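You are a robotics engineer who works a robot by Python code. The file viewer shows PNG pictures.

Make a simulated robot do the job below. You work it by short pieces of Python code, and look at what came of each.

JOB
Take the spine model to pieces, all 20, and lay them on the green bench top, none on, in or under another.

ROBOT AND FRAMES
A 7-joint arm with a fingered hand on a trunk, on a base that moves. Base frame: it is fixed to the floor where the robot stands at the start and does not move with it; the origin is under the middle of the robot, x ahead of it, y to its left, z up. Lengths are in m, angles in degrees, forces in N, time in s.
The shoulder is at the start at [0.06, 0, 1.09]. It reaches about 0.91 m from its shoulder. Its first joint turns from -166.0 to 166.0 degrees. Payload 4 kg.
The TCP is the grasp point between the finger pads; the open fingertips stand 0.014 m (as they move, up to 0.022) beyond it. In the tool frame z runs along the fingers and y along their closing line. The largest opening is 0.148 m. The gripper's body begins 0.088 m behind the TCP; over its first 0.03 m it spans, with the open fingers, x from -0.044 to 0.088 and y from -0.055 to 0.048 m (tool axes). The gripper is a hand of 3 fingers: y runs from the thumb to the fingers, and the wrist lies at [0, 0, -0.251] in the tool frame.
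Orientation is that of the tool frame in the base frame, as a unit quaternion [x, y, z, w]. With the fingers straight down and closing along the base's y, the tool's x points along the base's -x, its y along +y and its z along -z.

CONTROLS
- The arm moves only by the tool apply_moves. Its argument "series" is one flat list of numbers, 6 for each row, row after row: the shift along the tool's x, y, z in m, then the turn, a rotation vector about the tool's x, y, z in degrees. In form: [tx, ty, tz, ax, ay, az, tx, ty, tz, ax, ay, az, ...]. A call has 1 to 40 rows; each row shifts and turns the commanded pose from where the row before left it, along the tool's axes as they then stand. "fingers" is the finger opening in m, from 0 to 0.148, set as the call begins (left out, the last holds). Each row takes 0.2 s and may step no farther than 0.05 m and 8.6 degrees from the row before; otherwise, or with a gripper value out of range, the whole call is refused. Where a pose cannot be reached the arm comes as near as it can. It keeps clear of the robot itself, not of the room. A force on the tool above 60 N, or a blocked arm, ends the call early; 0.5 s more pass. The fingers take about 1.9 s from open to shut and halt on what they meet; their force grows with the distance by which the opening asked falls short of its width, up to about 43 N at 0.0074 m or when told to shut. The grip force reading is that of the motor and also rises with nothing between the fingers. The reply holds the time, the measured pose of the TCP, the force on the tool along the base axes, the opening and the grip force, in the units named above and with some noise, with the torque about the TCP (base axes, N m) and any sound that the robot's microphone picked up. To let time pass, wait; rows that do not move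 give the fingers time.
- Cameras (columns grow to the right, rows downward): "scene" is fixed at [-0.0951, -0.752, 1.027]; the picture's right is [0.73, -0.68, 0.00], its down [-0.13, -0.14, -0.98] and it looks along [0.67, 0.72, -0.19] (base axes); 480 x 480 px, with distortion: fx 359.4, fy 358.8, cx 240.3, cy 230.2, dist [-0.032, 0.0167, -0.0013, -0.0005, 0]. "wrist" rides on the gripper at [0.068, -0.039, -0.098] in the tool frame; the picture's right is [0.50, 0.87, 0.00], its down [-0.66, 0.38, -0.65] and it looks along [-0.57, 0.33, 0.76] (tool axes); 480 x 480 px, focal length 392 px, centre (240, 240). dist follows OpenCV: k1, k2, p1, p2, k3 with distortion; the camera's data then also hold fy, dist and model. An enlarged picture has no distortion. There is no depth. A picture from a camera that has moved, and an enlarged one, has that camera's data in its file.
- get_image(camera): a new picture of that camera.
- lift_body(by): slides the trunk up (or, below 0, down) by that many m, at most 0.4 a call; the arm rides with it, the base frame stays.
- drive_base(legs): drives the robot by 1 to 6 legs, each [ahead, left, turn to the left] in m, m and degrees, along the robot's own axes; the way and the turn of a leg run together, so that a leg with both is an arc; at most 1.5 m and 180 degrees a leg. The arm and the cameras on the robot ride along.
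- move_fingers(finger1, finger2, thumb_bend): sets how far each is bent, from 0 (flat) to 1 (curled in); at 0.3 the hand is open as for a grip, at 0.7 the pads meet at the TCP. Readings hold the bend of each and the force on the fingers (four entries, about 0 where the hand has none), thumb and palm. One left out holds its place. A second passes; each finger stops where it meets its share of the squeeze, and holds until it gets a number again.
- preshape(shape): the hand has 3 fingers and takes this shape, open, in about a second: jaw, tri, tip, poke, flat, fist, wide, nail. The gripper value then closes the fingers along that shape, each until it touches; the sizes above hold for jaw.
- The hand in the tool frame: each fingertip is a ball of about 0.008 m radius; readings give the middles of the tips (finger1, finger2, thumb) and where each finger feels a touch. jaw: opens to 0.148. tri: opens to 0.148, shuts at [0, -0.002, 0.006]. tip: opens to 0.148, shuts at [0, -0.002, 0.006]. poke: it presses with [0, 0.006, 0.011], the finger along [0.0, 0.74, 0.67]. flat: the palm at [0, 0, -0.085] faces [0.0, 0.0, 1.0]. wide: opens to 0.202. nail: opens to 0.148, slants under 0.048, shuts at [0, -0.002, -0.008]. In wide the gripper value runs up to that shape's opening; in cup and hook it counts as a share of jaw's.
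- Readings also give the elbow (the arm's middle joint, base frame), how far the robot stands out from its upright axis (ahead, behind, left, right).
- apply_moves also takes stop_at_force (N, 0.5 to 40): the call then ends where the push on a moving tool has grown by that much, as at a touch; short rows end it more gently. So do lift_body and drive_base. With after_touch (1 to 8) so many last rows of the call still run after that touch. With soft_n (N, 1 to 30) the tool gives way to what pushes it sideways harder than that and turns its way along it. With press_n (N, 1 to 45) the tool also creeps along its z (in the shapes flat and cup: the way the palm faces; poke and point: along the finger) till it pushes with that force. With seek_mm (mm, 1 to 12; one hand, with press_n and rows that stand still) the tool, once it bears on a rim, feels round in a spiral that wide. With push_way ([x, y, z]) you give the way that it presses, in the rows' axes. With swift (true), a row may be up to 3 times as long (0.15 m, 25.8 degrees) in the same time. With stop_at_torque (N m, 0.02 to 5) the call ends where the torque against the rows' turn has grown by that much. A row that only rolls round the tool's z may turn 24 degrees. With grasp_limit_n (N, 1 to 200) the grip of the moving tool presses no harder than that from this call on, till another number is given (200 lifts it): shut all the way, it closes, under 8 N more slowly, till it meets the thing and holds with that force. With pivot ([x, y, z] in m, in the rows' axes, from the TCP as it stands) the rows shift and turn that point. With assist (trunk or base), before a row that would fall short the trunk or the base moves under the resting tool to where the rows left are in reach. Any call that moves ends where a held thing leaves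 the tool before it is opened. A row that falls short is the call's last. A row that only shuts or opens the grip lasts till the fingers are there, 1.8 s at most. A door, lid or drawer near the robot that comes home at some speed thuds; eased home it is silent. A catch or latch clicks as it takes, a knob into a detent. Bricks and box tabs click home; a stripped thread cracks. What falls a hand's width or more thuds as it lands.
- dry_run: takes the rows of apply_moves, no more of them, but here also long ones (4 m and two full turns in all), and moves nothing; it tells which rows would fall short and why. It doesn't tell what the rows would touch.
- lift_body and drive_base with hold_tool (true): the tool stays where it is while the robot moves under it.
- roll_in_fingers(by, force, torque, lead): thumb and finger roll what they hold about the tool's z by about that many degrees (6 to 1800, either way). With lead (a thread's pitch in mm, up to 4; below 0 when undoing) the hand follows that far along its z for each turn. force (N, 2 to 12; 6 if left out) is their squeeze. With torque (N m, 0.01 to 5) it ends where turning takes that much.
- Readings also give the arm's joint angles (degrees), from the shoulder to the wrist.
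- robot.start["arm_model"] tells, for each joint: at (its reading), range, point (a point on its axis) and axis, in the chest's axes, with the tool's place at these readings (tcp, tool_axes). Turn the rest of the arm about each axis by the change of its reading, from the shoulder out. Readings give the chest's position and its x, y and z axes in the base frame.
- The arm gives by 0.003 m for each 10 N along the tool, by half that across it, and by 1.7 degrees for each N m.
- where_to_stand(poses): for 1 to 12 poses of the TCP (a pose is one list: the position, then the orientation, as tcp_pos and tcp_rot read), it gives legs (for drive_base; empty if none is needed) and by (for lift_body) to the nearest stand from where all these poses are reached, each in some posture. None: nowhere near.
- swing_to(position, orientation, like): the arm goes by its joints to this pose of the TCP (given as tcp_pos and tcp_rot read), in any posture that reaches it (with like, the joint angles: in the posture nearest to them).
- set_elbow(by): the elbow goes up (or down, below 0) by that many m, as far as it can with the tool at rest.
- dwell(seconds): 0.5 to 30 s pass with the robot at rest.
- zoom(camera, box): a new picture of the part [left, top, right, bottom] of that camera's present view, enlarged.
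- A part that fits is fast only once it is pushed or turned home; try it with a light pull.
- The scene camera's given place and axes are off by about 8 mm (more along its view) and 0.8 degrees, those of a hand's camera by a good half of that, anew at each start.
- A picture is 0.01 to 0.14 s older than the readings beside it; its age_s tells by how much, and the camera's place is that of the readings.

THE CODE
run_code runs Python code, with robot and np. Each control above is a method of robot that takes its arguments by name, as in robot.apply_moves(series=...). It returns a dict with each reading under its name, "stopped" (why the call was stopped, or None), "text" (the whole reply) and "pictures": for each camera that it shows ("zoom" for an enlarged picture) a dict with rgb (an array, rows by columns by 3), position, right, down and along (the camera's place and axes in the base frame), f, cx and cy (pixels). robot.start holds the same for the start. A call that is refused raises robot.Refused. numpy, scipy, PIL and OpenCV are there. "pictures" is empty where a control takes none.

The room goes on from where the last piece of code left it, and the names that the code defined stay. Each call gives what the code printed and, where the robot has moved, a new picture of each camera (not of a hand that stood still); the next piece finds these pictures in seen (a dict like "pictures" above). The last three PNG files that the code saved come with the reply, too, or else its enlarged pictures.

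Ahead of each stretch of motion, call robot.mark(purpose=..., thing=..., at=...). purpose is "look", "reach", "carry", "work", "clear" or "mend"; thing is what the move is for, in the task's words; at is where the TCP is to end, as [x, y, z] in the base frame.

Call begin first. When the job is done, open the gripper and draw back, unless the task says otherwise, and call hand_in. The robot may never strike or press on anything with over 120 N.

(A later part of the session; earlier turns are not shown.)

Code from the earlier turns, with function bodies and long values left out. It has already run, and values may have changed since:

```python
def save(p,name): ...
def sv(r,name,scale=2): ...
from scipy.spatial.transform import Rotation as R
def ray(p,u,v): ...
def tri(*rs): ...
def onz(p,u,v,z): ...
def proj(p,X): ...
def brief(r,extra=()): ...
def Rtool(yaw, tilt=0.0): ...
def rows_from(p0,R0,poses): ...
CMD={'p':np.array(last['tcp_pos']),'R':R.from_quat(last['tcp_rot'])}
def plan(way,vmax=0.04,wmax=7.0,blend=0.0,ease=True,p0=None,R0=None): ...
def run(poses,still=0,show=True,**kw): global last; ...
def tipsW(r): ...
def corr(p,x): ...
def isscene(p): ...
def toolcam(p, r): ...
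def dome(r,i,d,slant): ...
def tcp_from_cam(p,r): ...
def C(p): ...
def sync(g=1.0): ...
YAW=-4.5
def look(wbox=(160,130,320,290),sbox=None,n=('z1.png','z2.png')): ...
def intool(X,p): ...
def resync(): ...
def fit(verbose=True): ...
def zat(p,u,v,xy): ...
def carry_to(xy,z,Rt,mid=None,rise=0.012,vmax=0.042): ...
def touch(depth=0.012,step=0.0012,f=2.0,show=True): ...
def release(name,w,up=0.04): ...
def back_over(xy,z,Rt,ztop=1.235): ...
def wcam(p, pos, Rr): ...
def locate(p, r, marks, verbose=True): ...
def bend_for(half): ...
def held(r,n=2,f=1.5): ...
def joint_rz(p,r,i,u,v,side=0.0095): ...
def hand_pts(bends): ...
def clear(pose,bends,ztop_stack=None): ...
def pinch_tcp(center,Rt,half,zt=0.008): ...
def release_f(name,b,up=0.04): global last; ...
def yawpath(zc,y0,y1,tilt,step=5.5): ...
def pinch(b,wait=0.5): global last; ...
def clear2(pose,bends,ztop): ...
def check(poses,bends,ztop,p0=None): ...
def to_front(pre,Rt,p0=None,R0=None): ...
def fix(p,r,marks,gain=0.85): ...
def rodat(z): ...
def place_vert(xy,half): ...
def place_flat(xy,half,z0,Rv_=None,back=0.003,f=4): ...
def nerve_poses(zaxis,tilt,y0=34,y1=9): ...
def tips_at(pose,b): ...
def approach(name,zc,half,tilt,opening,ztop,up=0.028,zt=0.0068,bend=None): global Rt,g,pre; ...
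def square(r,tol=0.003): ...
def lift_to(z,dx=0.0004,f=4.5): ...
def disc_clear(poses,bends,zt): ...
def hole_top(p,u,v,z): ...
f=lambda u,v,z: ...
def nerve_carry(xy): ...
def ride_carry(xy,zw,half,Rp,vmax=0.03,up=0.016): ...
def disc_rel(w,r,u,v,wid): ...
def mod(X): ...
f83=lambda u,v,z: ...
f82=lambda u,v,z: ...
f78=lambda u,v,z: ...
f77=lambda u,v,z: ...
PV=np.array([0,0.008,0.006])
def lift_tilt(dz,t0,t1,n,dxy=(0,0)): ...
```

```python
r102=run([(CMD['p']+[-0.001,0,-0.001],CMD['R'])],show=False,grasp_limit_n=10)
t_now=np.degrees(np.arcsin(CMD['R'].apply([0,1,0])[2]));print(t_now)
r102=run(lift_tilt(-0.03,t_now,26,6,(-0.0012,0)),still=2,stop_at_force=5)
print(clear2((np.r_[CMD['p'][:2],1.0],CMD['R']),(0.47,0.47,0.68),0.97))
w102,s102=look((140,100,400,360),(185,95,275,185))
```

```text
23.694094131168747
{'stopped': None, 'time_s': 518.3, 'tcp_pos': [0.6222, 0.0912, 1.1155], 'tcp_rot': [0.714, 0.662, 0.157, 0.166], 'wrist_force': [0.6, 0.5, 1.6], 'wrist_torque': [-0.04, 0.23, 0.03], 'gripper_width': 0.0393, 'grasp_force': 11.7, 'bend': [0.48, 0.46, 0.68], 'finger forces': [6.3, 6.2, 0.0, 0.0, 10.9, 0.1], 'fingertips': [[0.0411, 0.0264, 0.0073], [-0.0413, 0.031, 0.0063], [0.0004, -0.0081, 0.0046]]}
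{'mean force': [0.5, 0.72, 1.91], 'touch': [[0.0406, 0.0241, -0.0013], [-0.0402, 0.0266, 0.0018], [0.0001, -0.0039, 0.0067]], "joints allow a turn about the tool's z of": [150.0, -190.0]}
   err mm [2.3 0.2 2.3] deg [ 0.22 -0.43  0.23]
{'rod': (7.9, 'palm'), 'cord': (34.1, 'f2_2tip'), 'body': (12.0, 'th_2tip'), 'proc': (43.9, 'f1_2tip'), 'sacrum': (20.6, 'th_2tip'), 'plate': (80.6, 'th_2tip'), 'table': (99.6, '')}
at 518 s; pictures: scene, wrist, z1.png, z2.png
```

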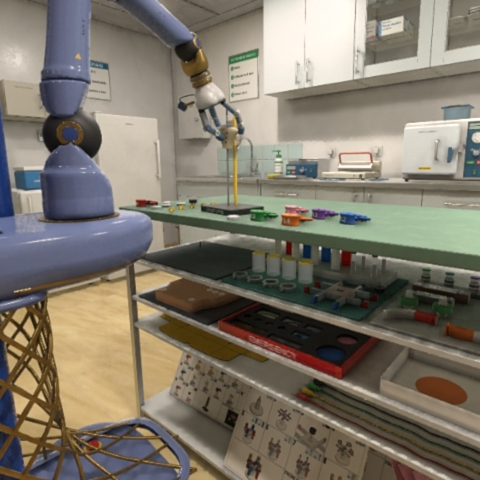

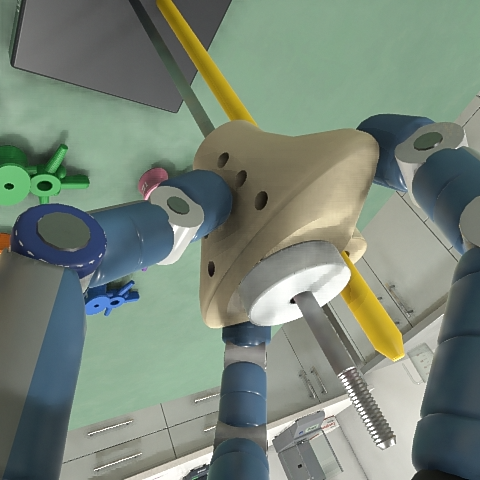

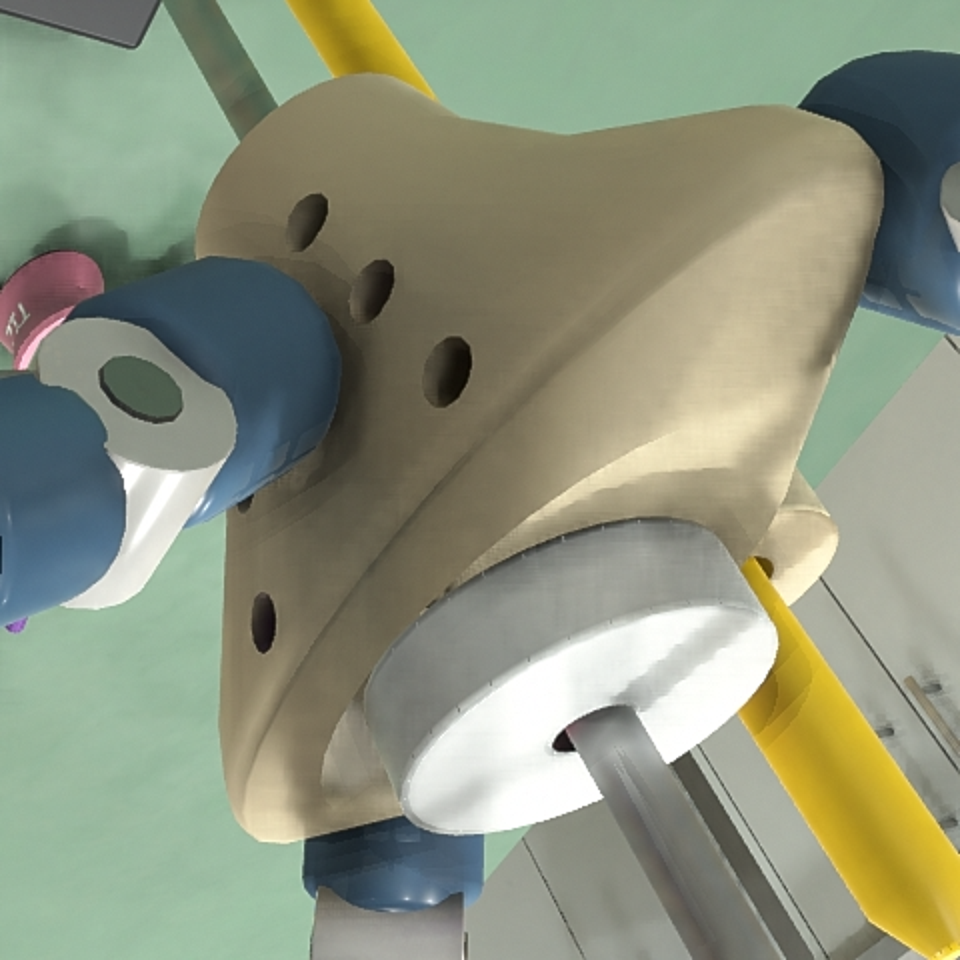

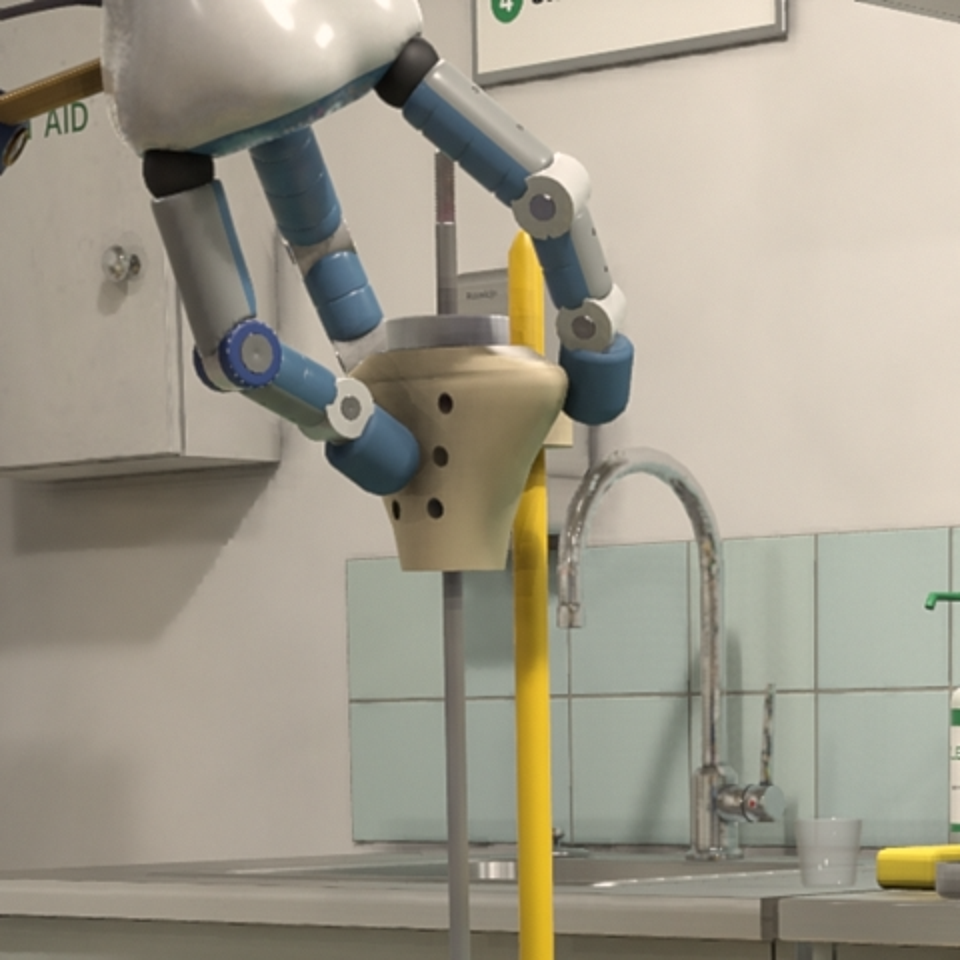

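```python
p=CMD['p'].copy();Rn=CMD['R']
q=np.r_[p[0]+0.0005,p[1],0.947]
way=plan([(q,Rn)],vmax=0.0055,ease=False)+[(q-[0,0,d],Rn) for d in np.arange(1,8)*0.0013]
r103=run(way,stop_at_force=4)
w103,s103=look((140,100,400,360),(195,160,265,230))
```

```text
{'stopped': "stopped in row 16: the force on the tool changed by as much as was asked; the commanded pose now lies on the row's line, as far along as the tool got", 'time_s': 522.3, 'tcp_pos': [0.6226, 0.0906, 1.0368], 'tcp_rot': [0.715, 0.662, 0.154, 0.165], 'wrist_force': [-2.5, 1.2, -2.9], 'wrist_torque': [-0.04, 0.28, 0.03], 'gripper_width': 0.0393, 'grasp_force': 11.4, 'bend': [0.48, 0.47, 0.68], 'finger forces': [5.5, 5.4, 0.0, 0.0, 11.8, 0.0], 'fingertips': [[0.0405, 0.0268, 0.0065], [-0.0426, 0.0285, 0.0079], [-0.0002, -0.0098, 0.0052]]}
{'touch': [[0.0411, 0.0227, -0.0001], [-0.04, 0.0245, 0.0035], [0.0006, -0.0049, 0.0067]], "joints allow a turn about the tool's z of": [140.0, -240.0], 'stopped in row 16': "the force on the tool changed by as much as was asked; the commanded pose now lies on the row's line, as far along as the tool got"}
   err mm [ 2.2 -0.4 98.9] deg [ 0.09 -0.09  0.11]
at 522 s; pictures: scene, wrist, z1.png, z2.png
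```

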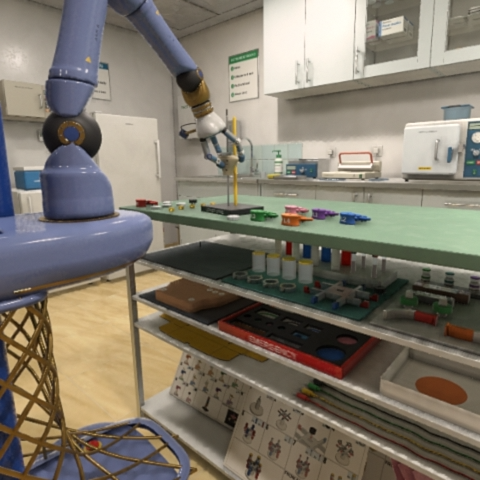

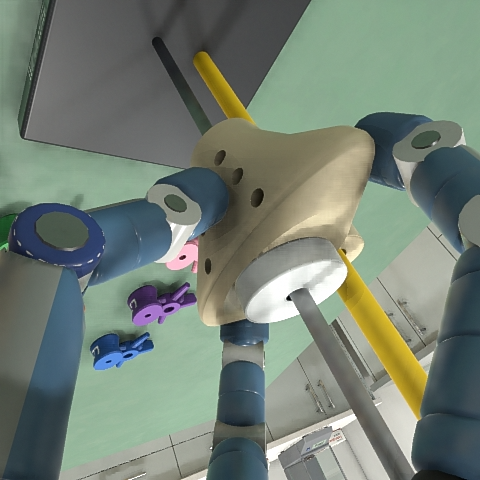

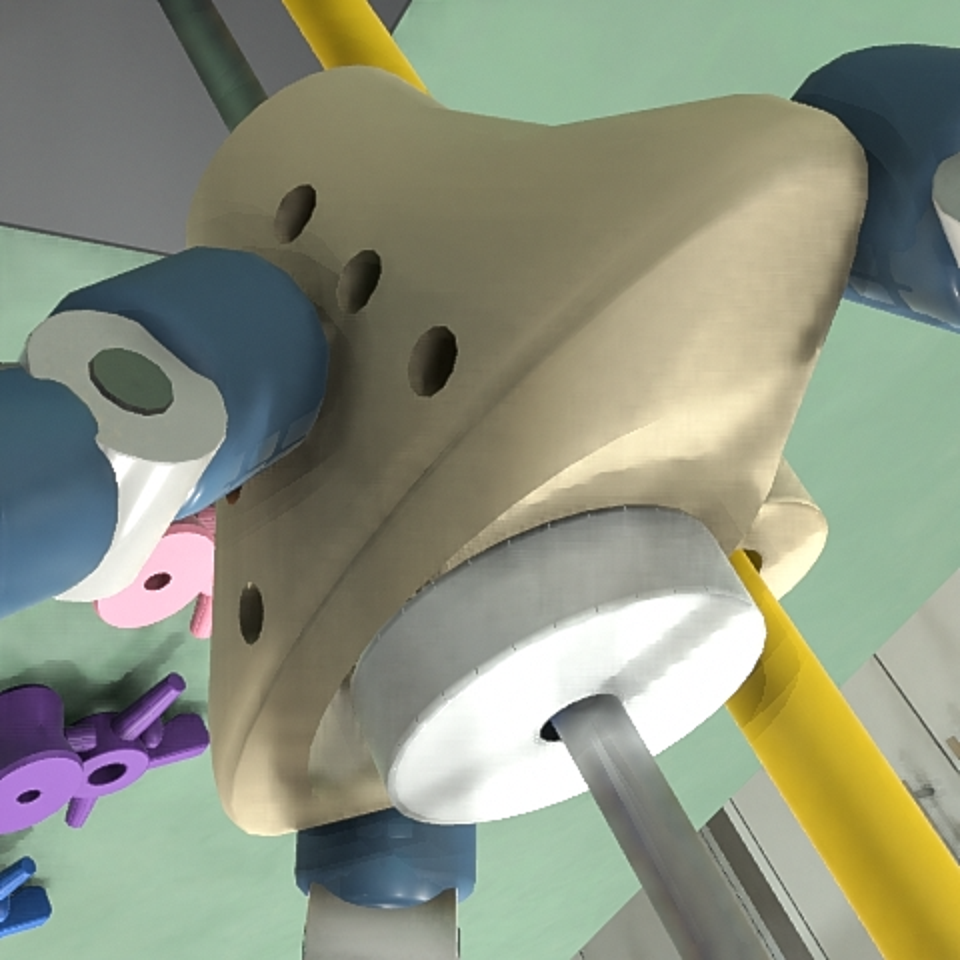

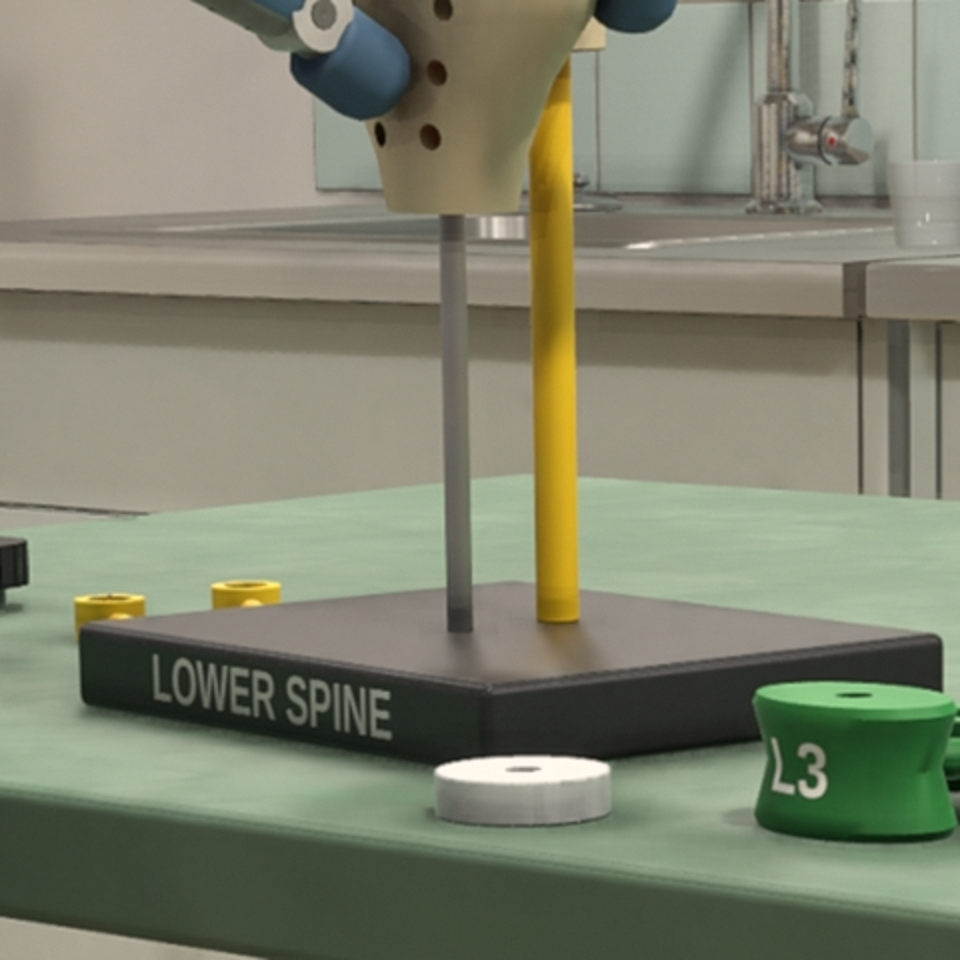

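```python
wc=sv(robot.zoom(camera='wrist',box=[140,10,220,90]),'z3.png')
p=CMD['p'].copy();Rn=CMD['R']
q=np.r_[p[0]-0.0012,p[1]+0.0002,0.948]
way=[(np.r_[q[:2],p[2]-0.002],Rn)]+plan([(q,Rn)],vmax=0.005,ease=False,p0=np.r_[q[:2],p[2]-0.002],R0=Rn)
r104=run(way,stop_at_force=10)
if not r104['stopped']:
    r104=touch(0.012,0.0013,3.0)
w104,s104=look((140,100,400,360),(195,160,265,230))
```

```text
{'stopped': None, 'time_s': 526.7, 'tcp_pos': [0.6231, 0.0925, 0.9467], 'tcp_rot': [0.715, 0.661, 0.156, 0.167], 'wrist_force': [1.6, -1.5, 1.1], 'wrist_torque': [-0.07, 0.19, 0.0], 'gripper_width': 0.0387, 'grasp_force': 10.6, 'bend': [0.48, 0.46, 0.68], 'finger forces': [6.0, 6.0, 0.0, 0.0, 9.2, 0.0], 'fingertips': [[0.0398, 0.0263, 0.0075], [-0.0415, 0.0297, 0.0072], [0.0001, -0.0084, 0.0046]]}
{'touch': [[0.0403, 0.0239, 0.0004], [-0.0411, 0.0259, 0.0019], [-0.0004, -0.0036, 0.0074]], "joints allow a turn about the tool's z of": [220.0, -250.0]}
   err mm [ 1.7  1.7 -1.3] deg [ 0.01 -0.33 -0.08]
{'stopped': "stopped in row 8: the force on the tool changed by as much as was asked; the commanded pose now lies on the row's line, as far along as the tool got", 'time_s': 528.8, 'tcp_pos': [0.6221, 0.0919, 0.9391], 'tcp_rot': [0.715, 0.66, 0.157, 0.166], 'wrist_force': [0.3, -1.4, -1.1], 'wrist_torque': [-0.04, 0.16, -0.01], 'gripper_width': 0.0387, 'grasp_force': 10.9, 'bend': [0.48, 0.46, 0.68], 'finger forces': [5.6, 5.7, 0.0, 0.0, 9.7, 0.0], 'fingertips': [[0.0398, 0.0263, 0.0075], [-0.0415, 0.0297, 0.0072], [0.0001, -0.0084, 0.0046]]}
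{'touch': [[0.0399, 0.0239, -0.0015], [-0.0406, 0.0268, 0.0016], [0.0004, -0.0034, 0.007]], "joints allow a turn about the tool's z of": [220.0, -250.0], 'stopped in row 8': "the force on the tool changed by as much as was asked; the commanded pose now lies on the row's line, as far along as the tool got"}
   err mm [0.7 1.1 2.8] deg [ 0.18 -0.36 -0.12]
at 529 s; pictures: scene, wrist, z3.png, z1.png, z2.png
```

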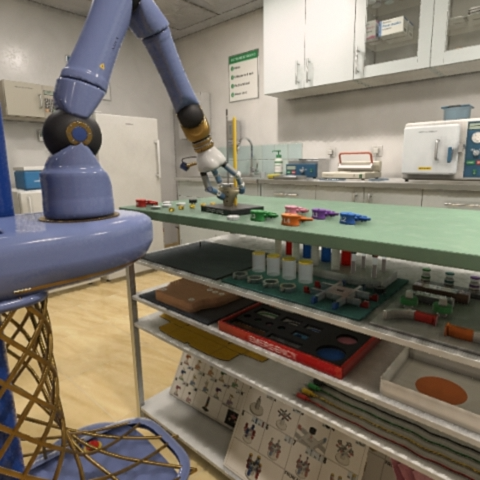

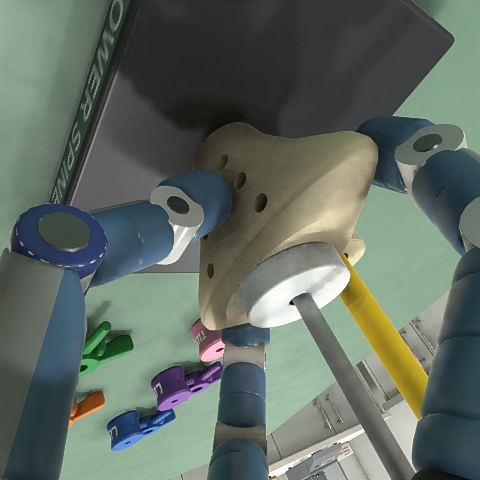

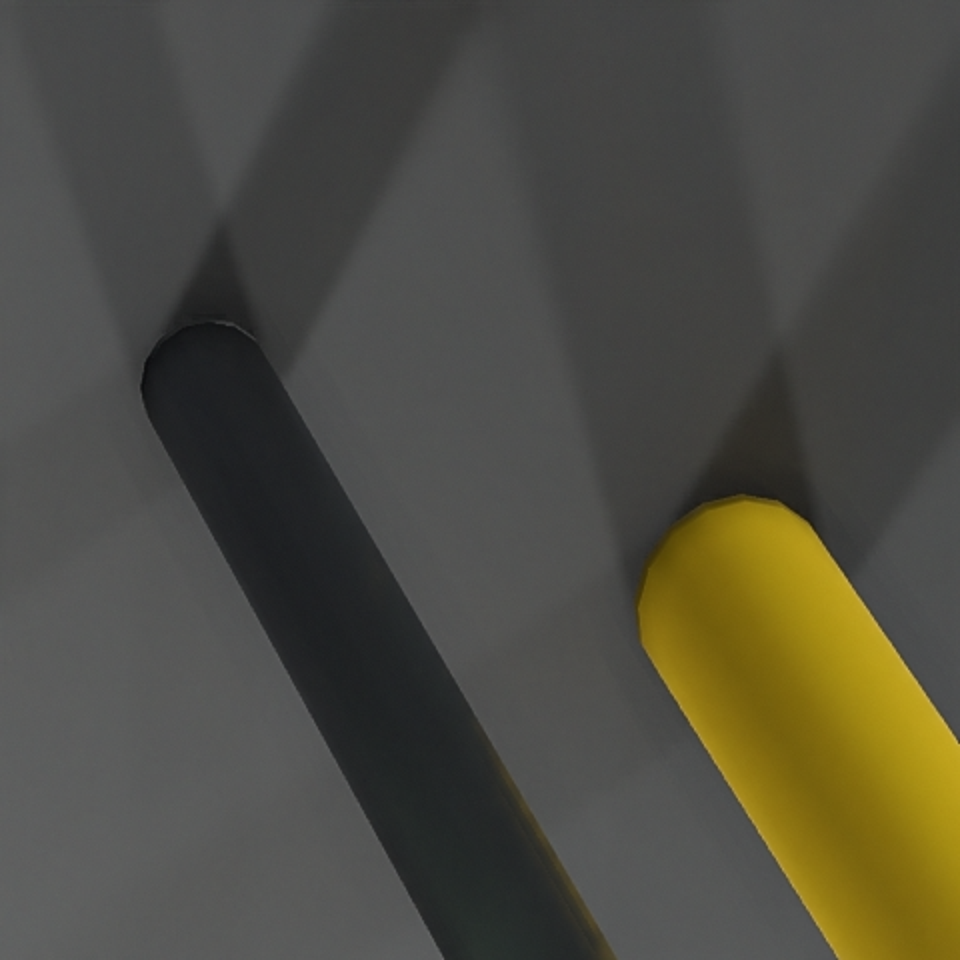

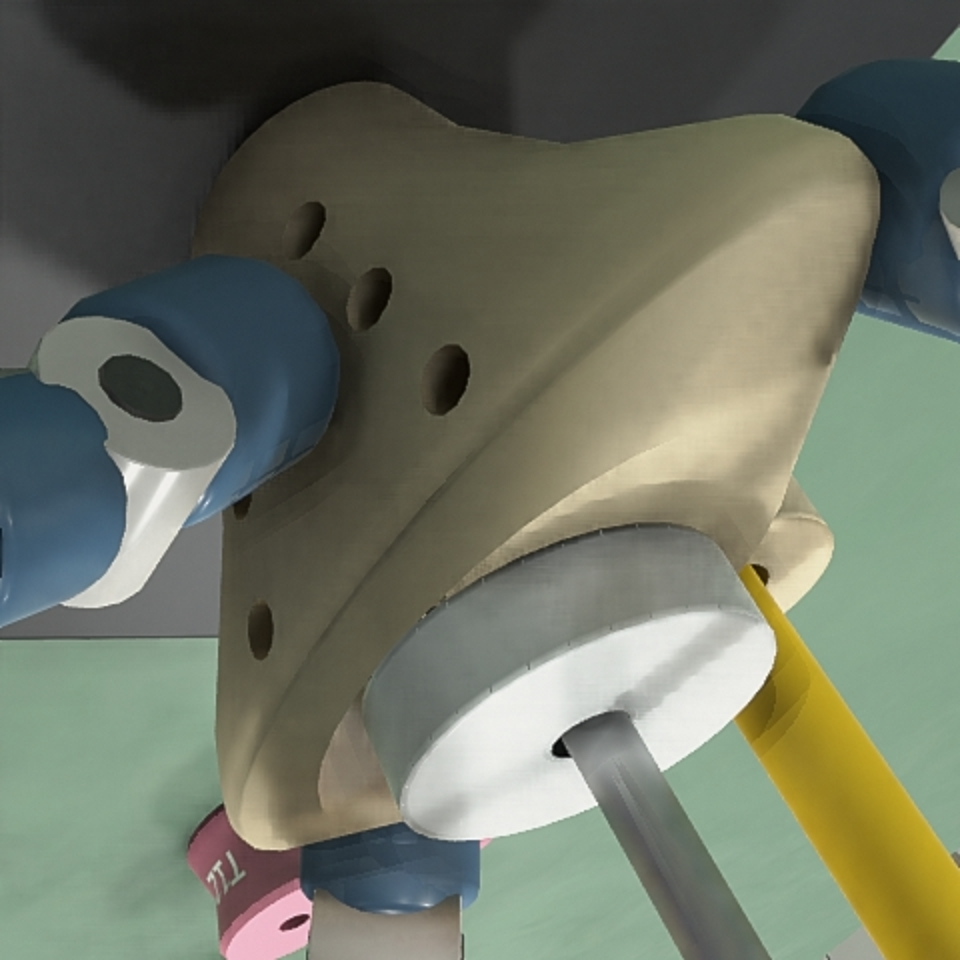

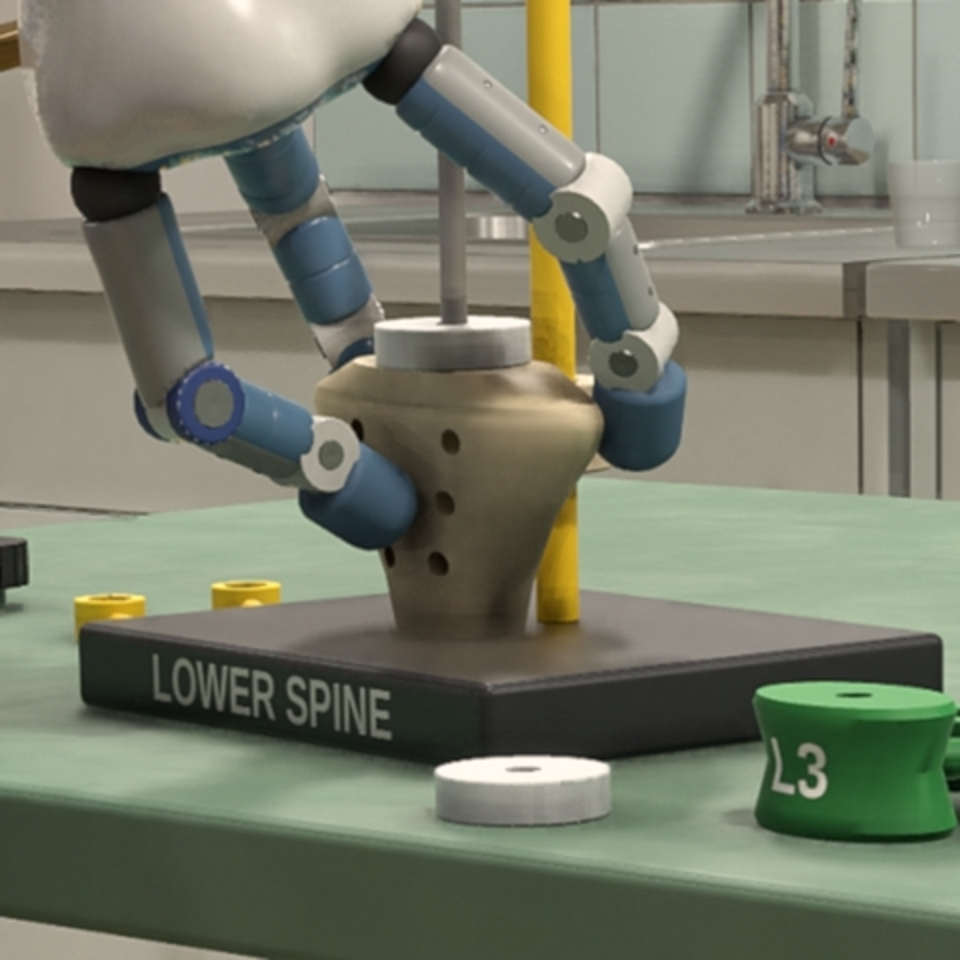

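```python
Rt=Rtool(YAW,26);g2=np.array([0.6222,0.0900,0.9490])
robot.mark(purpose='mend',thing='sacrum',at=[float(v) for v in g2])
last=robot.move_fingers(finger1=0.42,finger2=0.42,thumb_bend=0.61);brief(last)
CMD['p']=np.array(last['tcp_pos'])
r105=run(plan([(g2,Rt)],vmax=0.004,ease=False),still=1,stop_at_force=2.5)
print(tipsW(r105),clear2((g2,Rt),(0.42,0.42,0.61),0.97))
w105,s105=look((140,100,400,360),(210,165,260,215))
```

```text
{'stopped': None, 'time_s': 529.9, 'tcp_pos': [0.6229, 0.0916, 0.9402], 'tcp_rot': [0.714, 0.661, 0.159, 0.167], 'wrist_force': [0.4, 0.0, 0.5], 'wrist_torque': [-0.01, 0.01, 0.0], 'gripper_width': 0.0604, 'grasp_force': 0.1, 'bend': [0.42, 0.42, 0.61], 'finger forces': [0.0, 0.0, 0.0, 0.1, 0.0, 0.0], 'fingertips': [[0.0524, 0.0302, 0.006], [-0.0509, 0.03, 0.0058], [-0.0003, -0.0241, 0.0063]]}
{'mean force': [0.06, -0.09, -0.09]}
{'stopped': None, 'time_s': 530.9, 'tcp_pos': [0.6227, 0.0895, 0.9504], 'tcp_rot': [0.714, 0.662, 0.155, 0.167], 'wrist_force': [-0.5, 0.0, 0.3], 'wrist_torque': [0.02, -0.01, 0.03], 'gripper_width': 0.0602, 'grasp_force': 0.1, 'bend': [0.42, 0.42, 0.61], 'finger forces': [0.0, 0.1, 0.0, 0.0, 0.0, 0.1], 'fingertips': [[0.0518, 0.0299, 0.0056], [-0.0509, 0.03, 0.0058], [-0.0001, -0.0249, 0.0065]]}
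{"joints allow a turn about the tool's z of": [220.0, -250.0]}
   err mm [ 0.5 -0.5  1.4] deg [-0.01 -0.34  0.17]
[[0.6558 0.1389 0.9587]
 [0.6482 0.0365 0.9585]
 [0.6033 0.0909 0.9335]] {'rod': (5.5, 'palm'), 'cord': (32.1, 'palm'), 'body': (11.4, 'th_2tip'), 'proc': (18.7, 'f1_2tip'), 'sacrum': (5.0, 'f2_2tip'), 'plate': (23.9, 'th_2tip'), 'table': (42.9, '')}
at 531 s; pictures: scene, wrist, z1.png, z2.png
```

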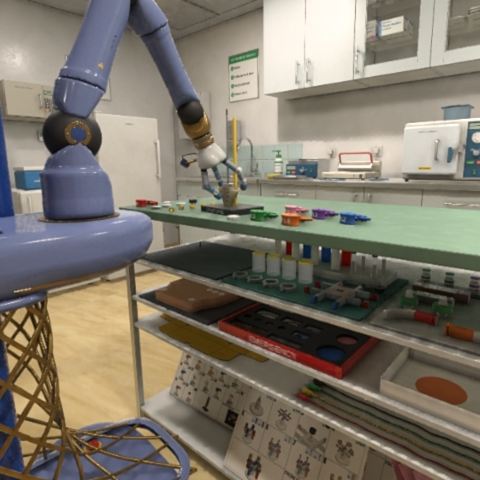

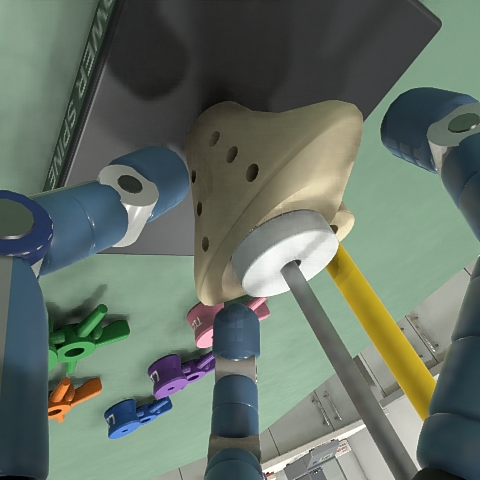

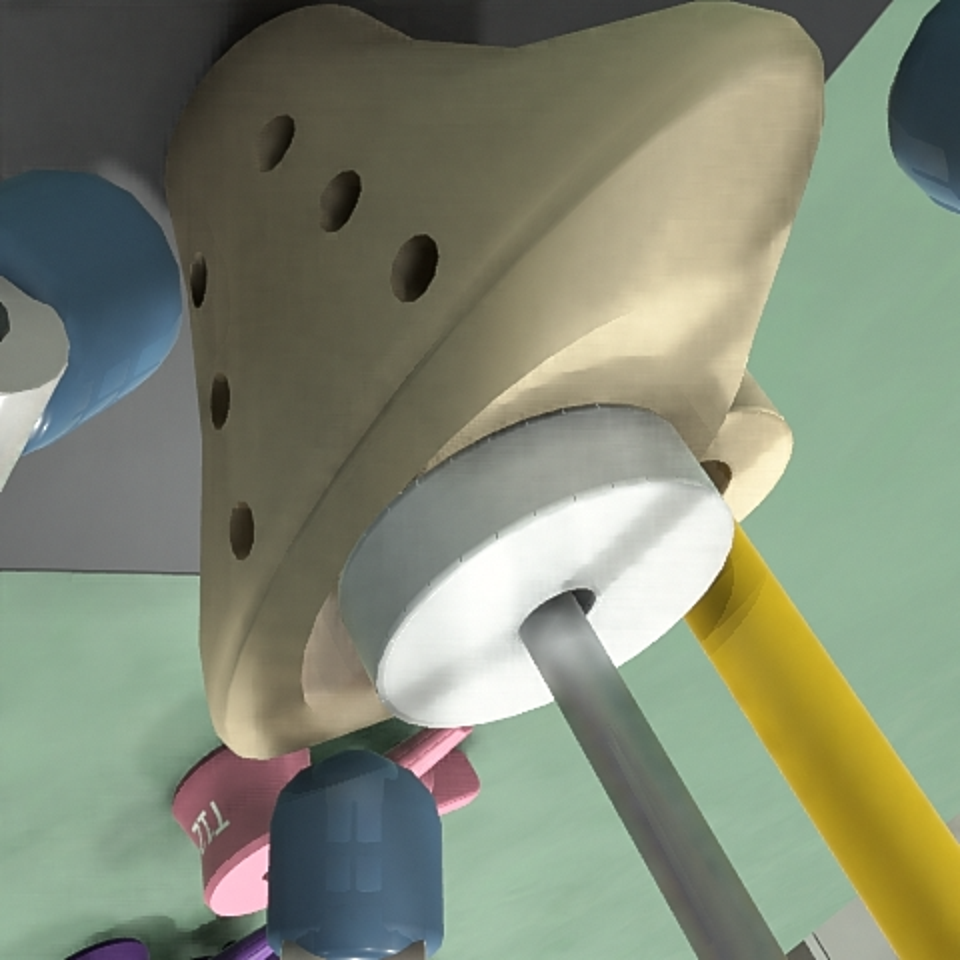

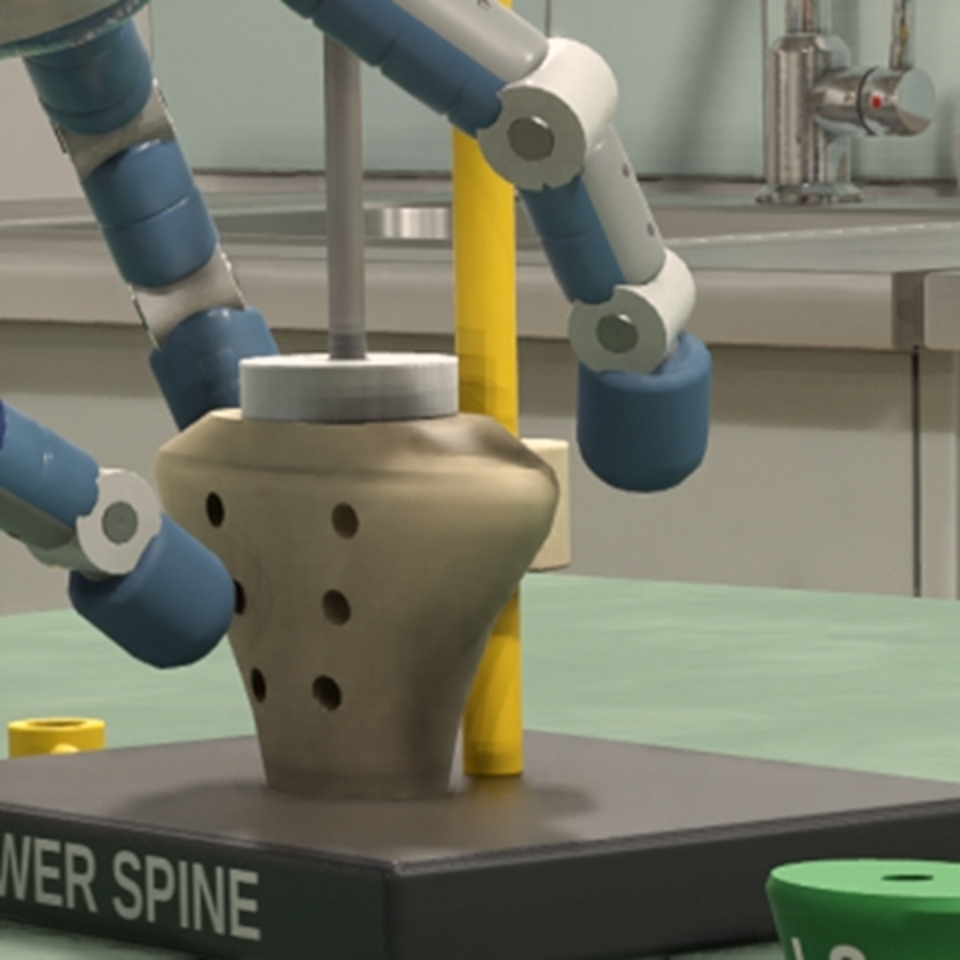

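```python
r=run([(CMD['p']+[0.0003,0,-0.0012],Rt)],show=False)
r106=robot.move_fingers(finger1=0.55,finger2=0.55,thumb_bend=0.72);last=r106;brief(r106);print(tipsW(r106))
r106=robot.dwell(seconds=0.6);last=r106;brief(r106);print(tipsW(r106))
def normals(r):
    Rr=R.from_quat(r['tcp_rot']);o=[]
    for t,c in zip(r['touch'],r['fingertips']):
        o.append(None if t is None else np.round(Rr.apply(np.array(t)-c)*1000,1).tolist())
    print('touch-tip (base, mm)',o,'contacts z',[None if t is None else round(float((np.array(r['tcp_pos'])+Rr.apply(t))[2]),4) for t in r['touch']])
normals(r106)
w106,s106=look((140,100,400,360),(210,165,260,215))
```

```text
{'stopped': None, 'time_s': 532.6, 'tcp_pos': [0.6226, 0.0894, 0.9489], 'tcp_rot': [0.715, 0.661, 0.155, 0.167], 'wrist_force': [0.3, 0.0, 0.6], 'wrist_torque': [0.02, 0.03, 0.0], 'gripper_width': 0.0422, 'grasp_force': 7.3, 'bend': [0.47, 0.47, 0.69], 'finger forces': [4.5, 4.5, 0.1, 0.0, 6.2, 0.0], 'fingertips': [[0.0423, 0.0256, 0.0069], [-0.0427, 0.0264, 0.0067], [0.0003, -0.0111, 0.007]]}
{'mean force': [1.1, -0.3, 0.74], 'touch': [[0.0409, 0.0211, 0.0079], [-0.0413, 0.0206, 0.0069], [0.0007, -0.0063, 0.0087]]}
[[0.6518 0.1295 0.9541]
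 [0.6458 0.0447 0.9546]
 [0.6158 0.0902 0.9377]]
{'stopped': None, 'time_s': 533.2, 'tcp_pos': [0.6226, 0.0894, 0.9487], 'tcp_rot': [0.715, 0.661, 0.154, 0.167], 'wrist_force': [0.8, 0.0, 0.6], 'wrist_torque': [-0.02, 0.05, -0.02], 'gripper_width': 0.0421, 'grasp_force': 8.2, 'bend': [0.47, 0.47, 0.69], 'finger forces': [4.5, 4.5, 0.1, 0.0, 6.9, 0.0], 'fingertips': [[0.0432, 0.027, 0.007], [-0.0426, 0.027, 0.0076], [0.0003, -0.0111, 0.007]]}
{'mean force': [0.29, 0.03, -0.11], 'touch': [[0.0404, 0.021, 0.0081], [-0.0407, 0.0205, 0.0074], [0.0002, -0.0051, 0.0088]]}
[[0.6532 0.1303 0.9543]
 [0.6467 0.0448 0.9539]
 [0.6158 0.0902 0.9375]]
touch-tip (base, mm) [[-5.1, -2.4, -3.6], [-5.8, 2.4, -2.7], [6.2, -0.6, 1.0]] contacts z [0.9507, 0.9512, 0.9386]
at 533 s; pictures: scene, wrist, z1.png, z2.png
```

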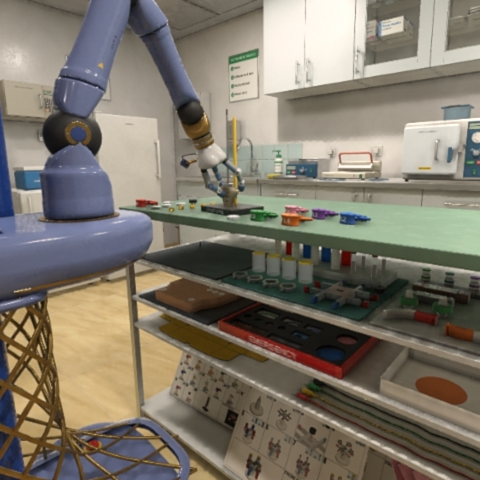

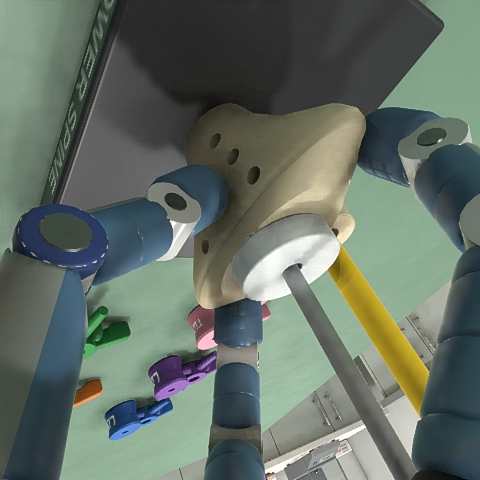

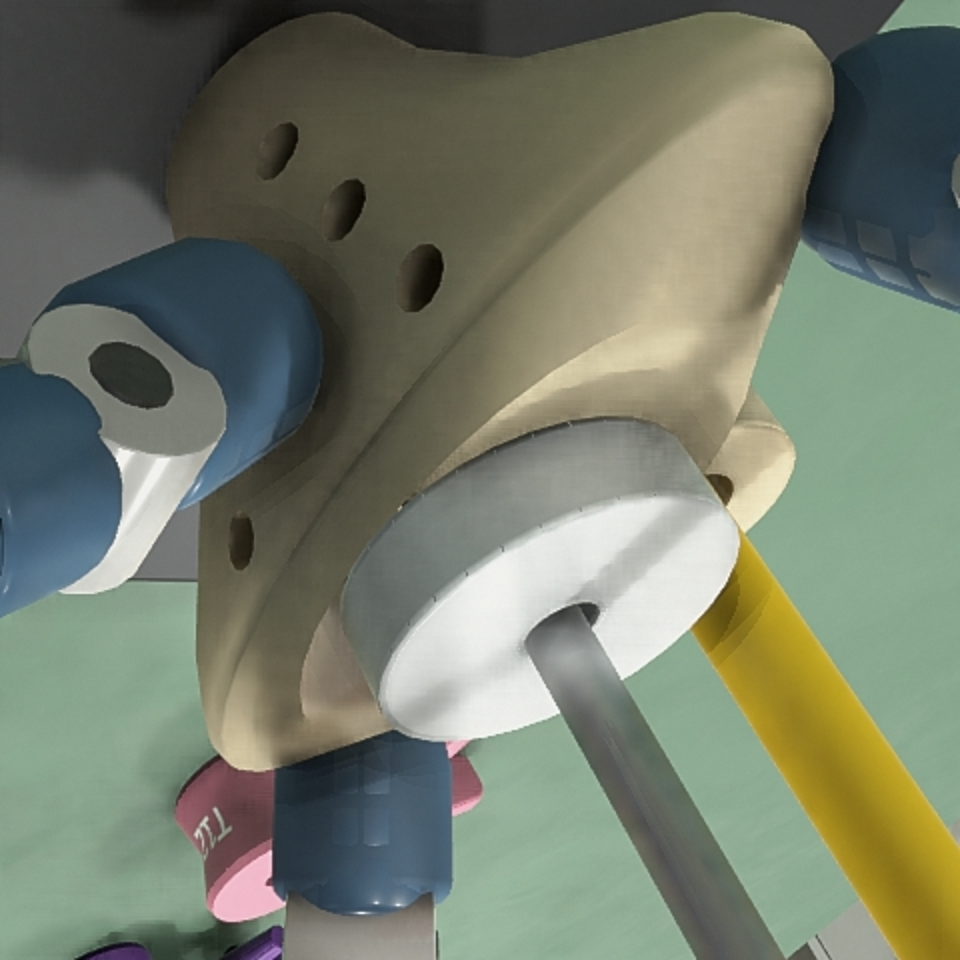

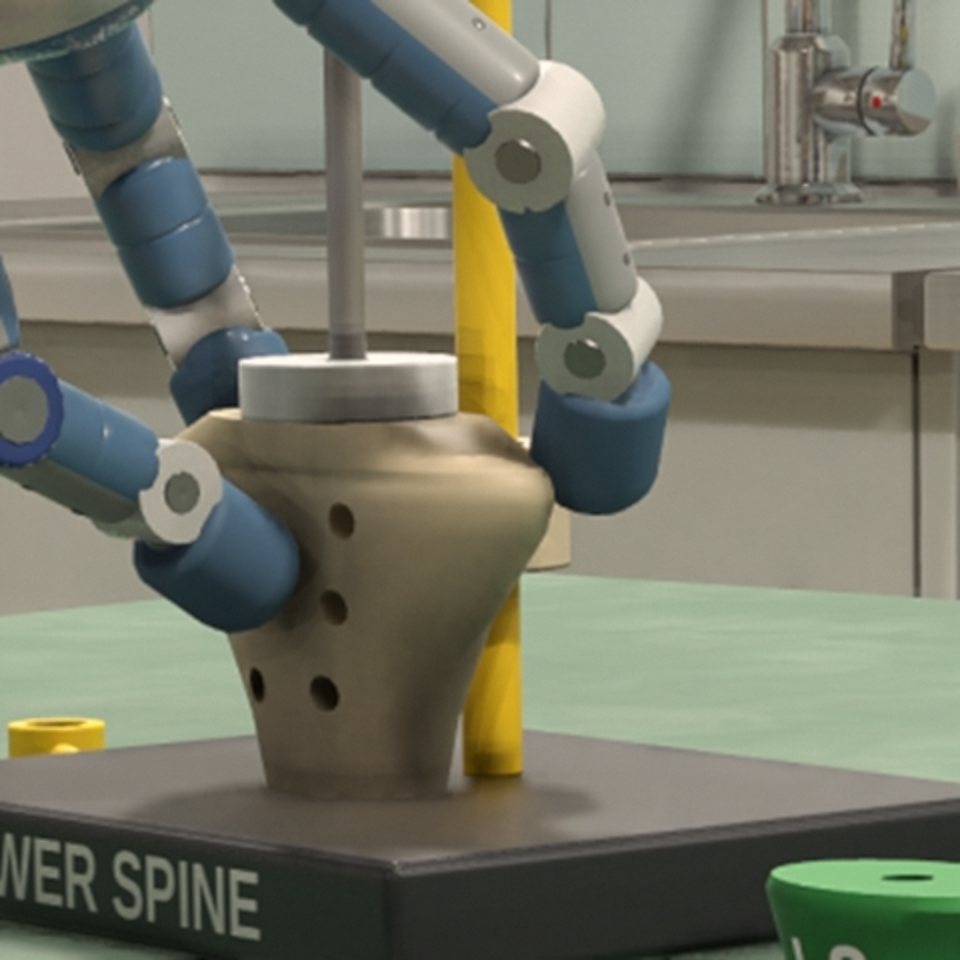

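```python
robot.mark(purpose='carry',thing='sacrum with the sixth disc',at=[0.60,-0.32,0.93])
p=CMD['p'].copy();Rn=CMD['R']
way=[(p+[0,0,z],Rn) for z in (0.002,0.006,0.011,0.016,0.021,0.026,0.03)]
r107=run(way,still=2,stop_at_force=5);normals(r107)
w107,s107=look((140,100,400,360),(210,160,260,210))
```

```text
{'stopped': None, 'time_s': 535.3, 'tcp_pos': [0.6218, 0.0912, 0.9773], 'tcp_rot': [0.716, 0.66, 0.154, 0.166], 'wrist_force': [-1.7, -0.4, -2.4], 'wrist_torque': [0.02, 0.06, 0.0], 'gripper_width': 0.0416, 'grasp_force': 9.9, 'bend': [0.47, 0.47, 0.69], 'finger forces': [4.9, 4.7, 0.0, 0.0, 10.1, 0.1], 'fingertips': [[0.0432, 0.027, 0.007], [-0.0426, 0.027, 0.0076], [0.0001, -0.0093, 0.0056]]}
{'mean force': [-1.01, -0.17, -0.9], 'touch': [[0.0413, 0.0225, 0.0085], [-0.0399, 0.0221, 0.0087], [0.0004, -0.0045, 0.0079]], "joints allow a turn about the tool's z of": [220.0, -250.0]}
   err mm [-0.7  1.2 -0.5] deg [ 0.07 -0.19 -0.14]
touch-tip (base, mm) [[-3.5, -1.6, -3.3], [-3.7, 3.0, -3.1], [5.3, -0.1, 0.1]] contacts z [0.9797, 0.9792, 0.9682]
at 535 s; pictures: scene, wrist, z1.png, z2.png
```

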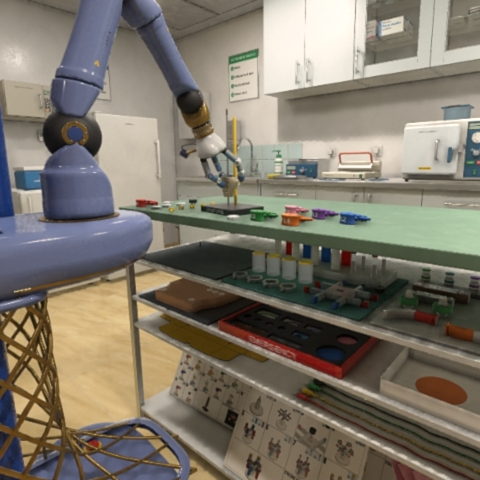

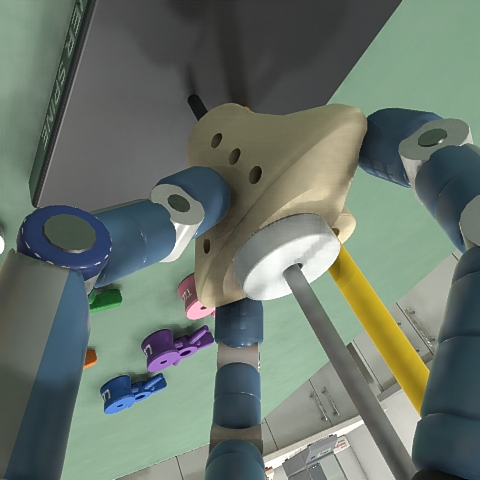

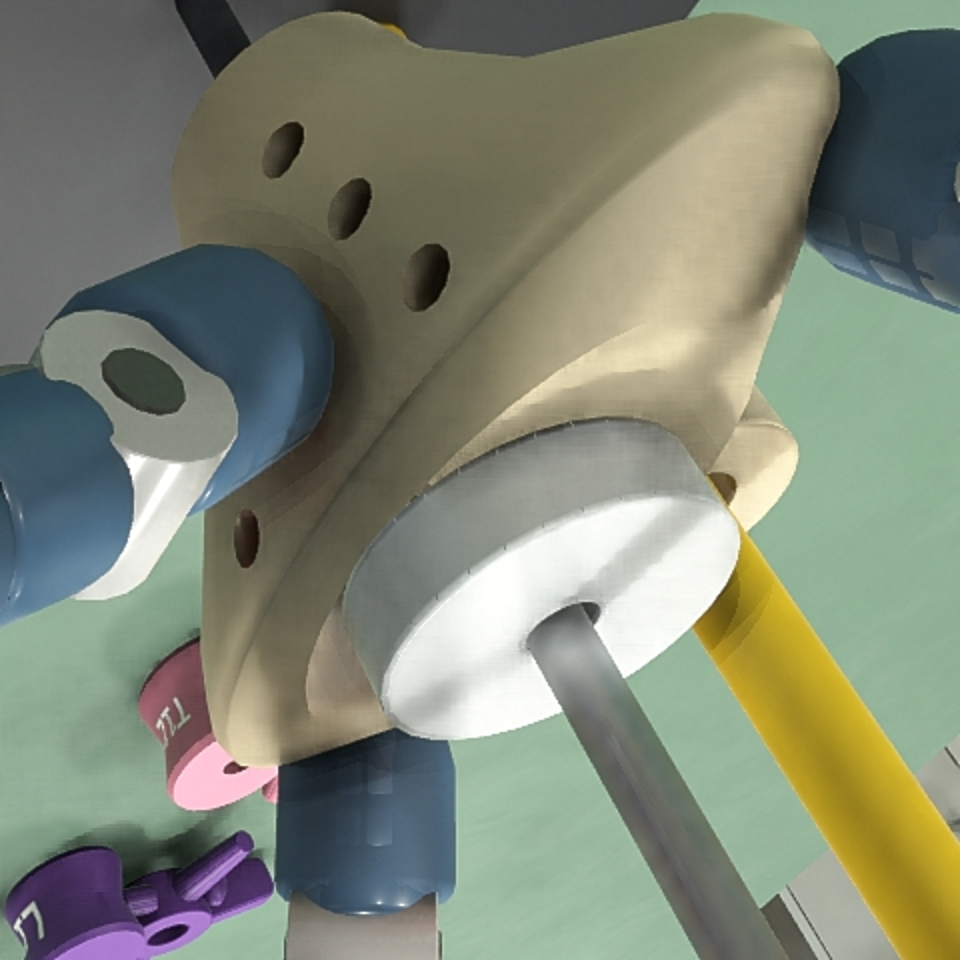

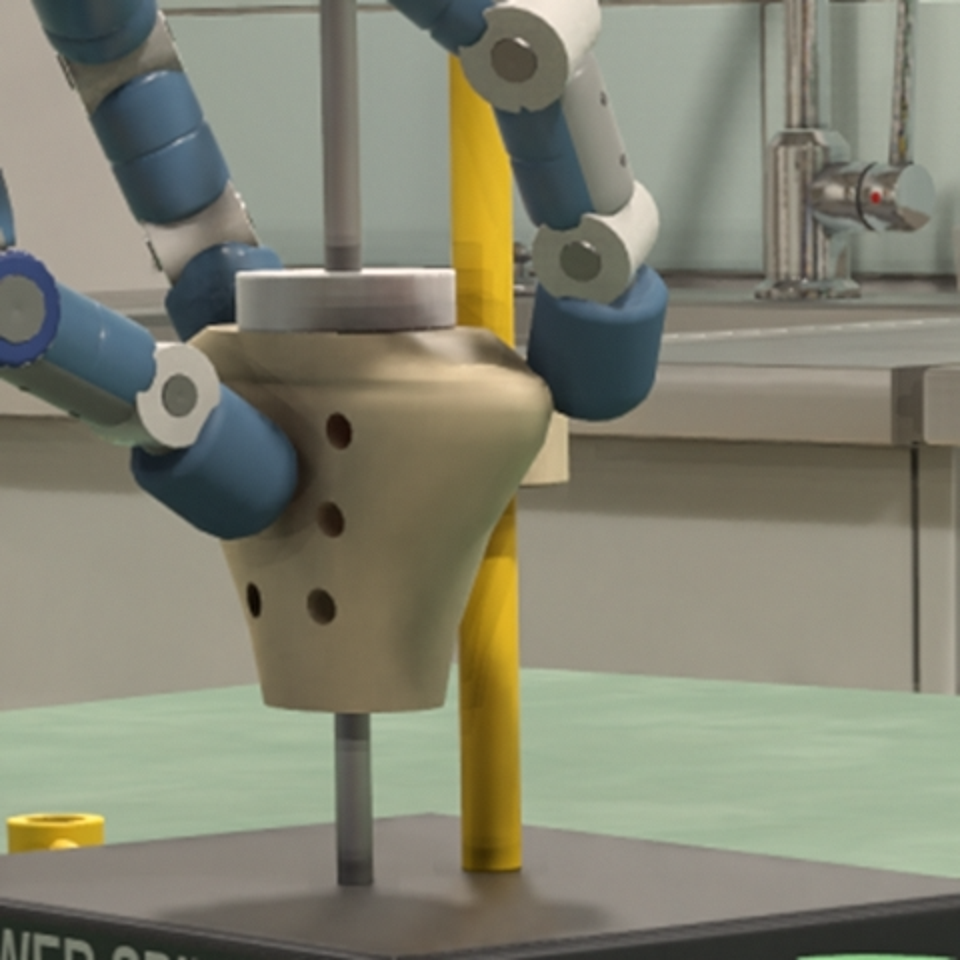

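```python
p=CMD['p'].copy();Rn=CMD['R']
r108=run(plan([(p+[-0.0004,-0.0003,0.05],Rn)],vmax=0.005,ease=False),stop_at_force=4);normals(r108)
w108,s108=look((140,100,400,360),(210,140,260,190))
```

```text
{'stopped': None, 'time_s': 538.0, 'tcp_pos': [0.6217, 0.0915, 1.0296], 'tcp_rot': [0.714, 0.662, 0.155, 0.167], 'wrist_force': [-0.7, -0.4, -2.0], 'wrist_torque': [-0.02, 0.03, 0.01], 'gripper_width': 0.0414, 'grasp_force': 9.1, 'bend': [0.47, 0.47, 0.69], 'finger forces': [4.6, 4.4, 0.0, 0.1, 8.9, 0.0], 'fingertips': [[0.0422, 0.0279, 0.0066], [-0.0426, 0.027, 0.0076], [0.0007, -0.0089, 0.0044]]}
{'touch': [[0.0396, 0.0218, 0.0076], [-0.0406, 0.0222, 0.007], [-0.0004, -0.0039, 0.0065]], "joints allow a turn about the tool's z of": [140.0, -240.0]}
   err mm [-0.4  1.8  1.8] deg [-0.01 -0.34  0.17]
touch-tip (base, mm) [[-5.2, -2.2, -3.6], [-4.4, 2.3, -1.6], [5.3, -1.5, 0.3]] contacts z [1.0325, 1.0332, 1.022]
at 538 s; pictures: scene, wrist, z1.png, z2.png
```

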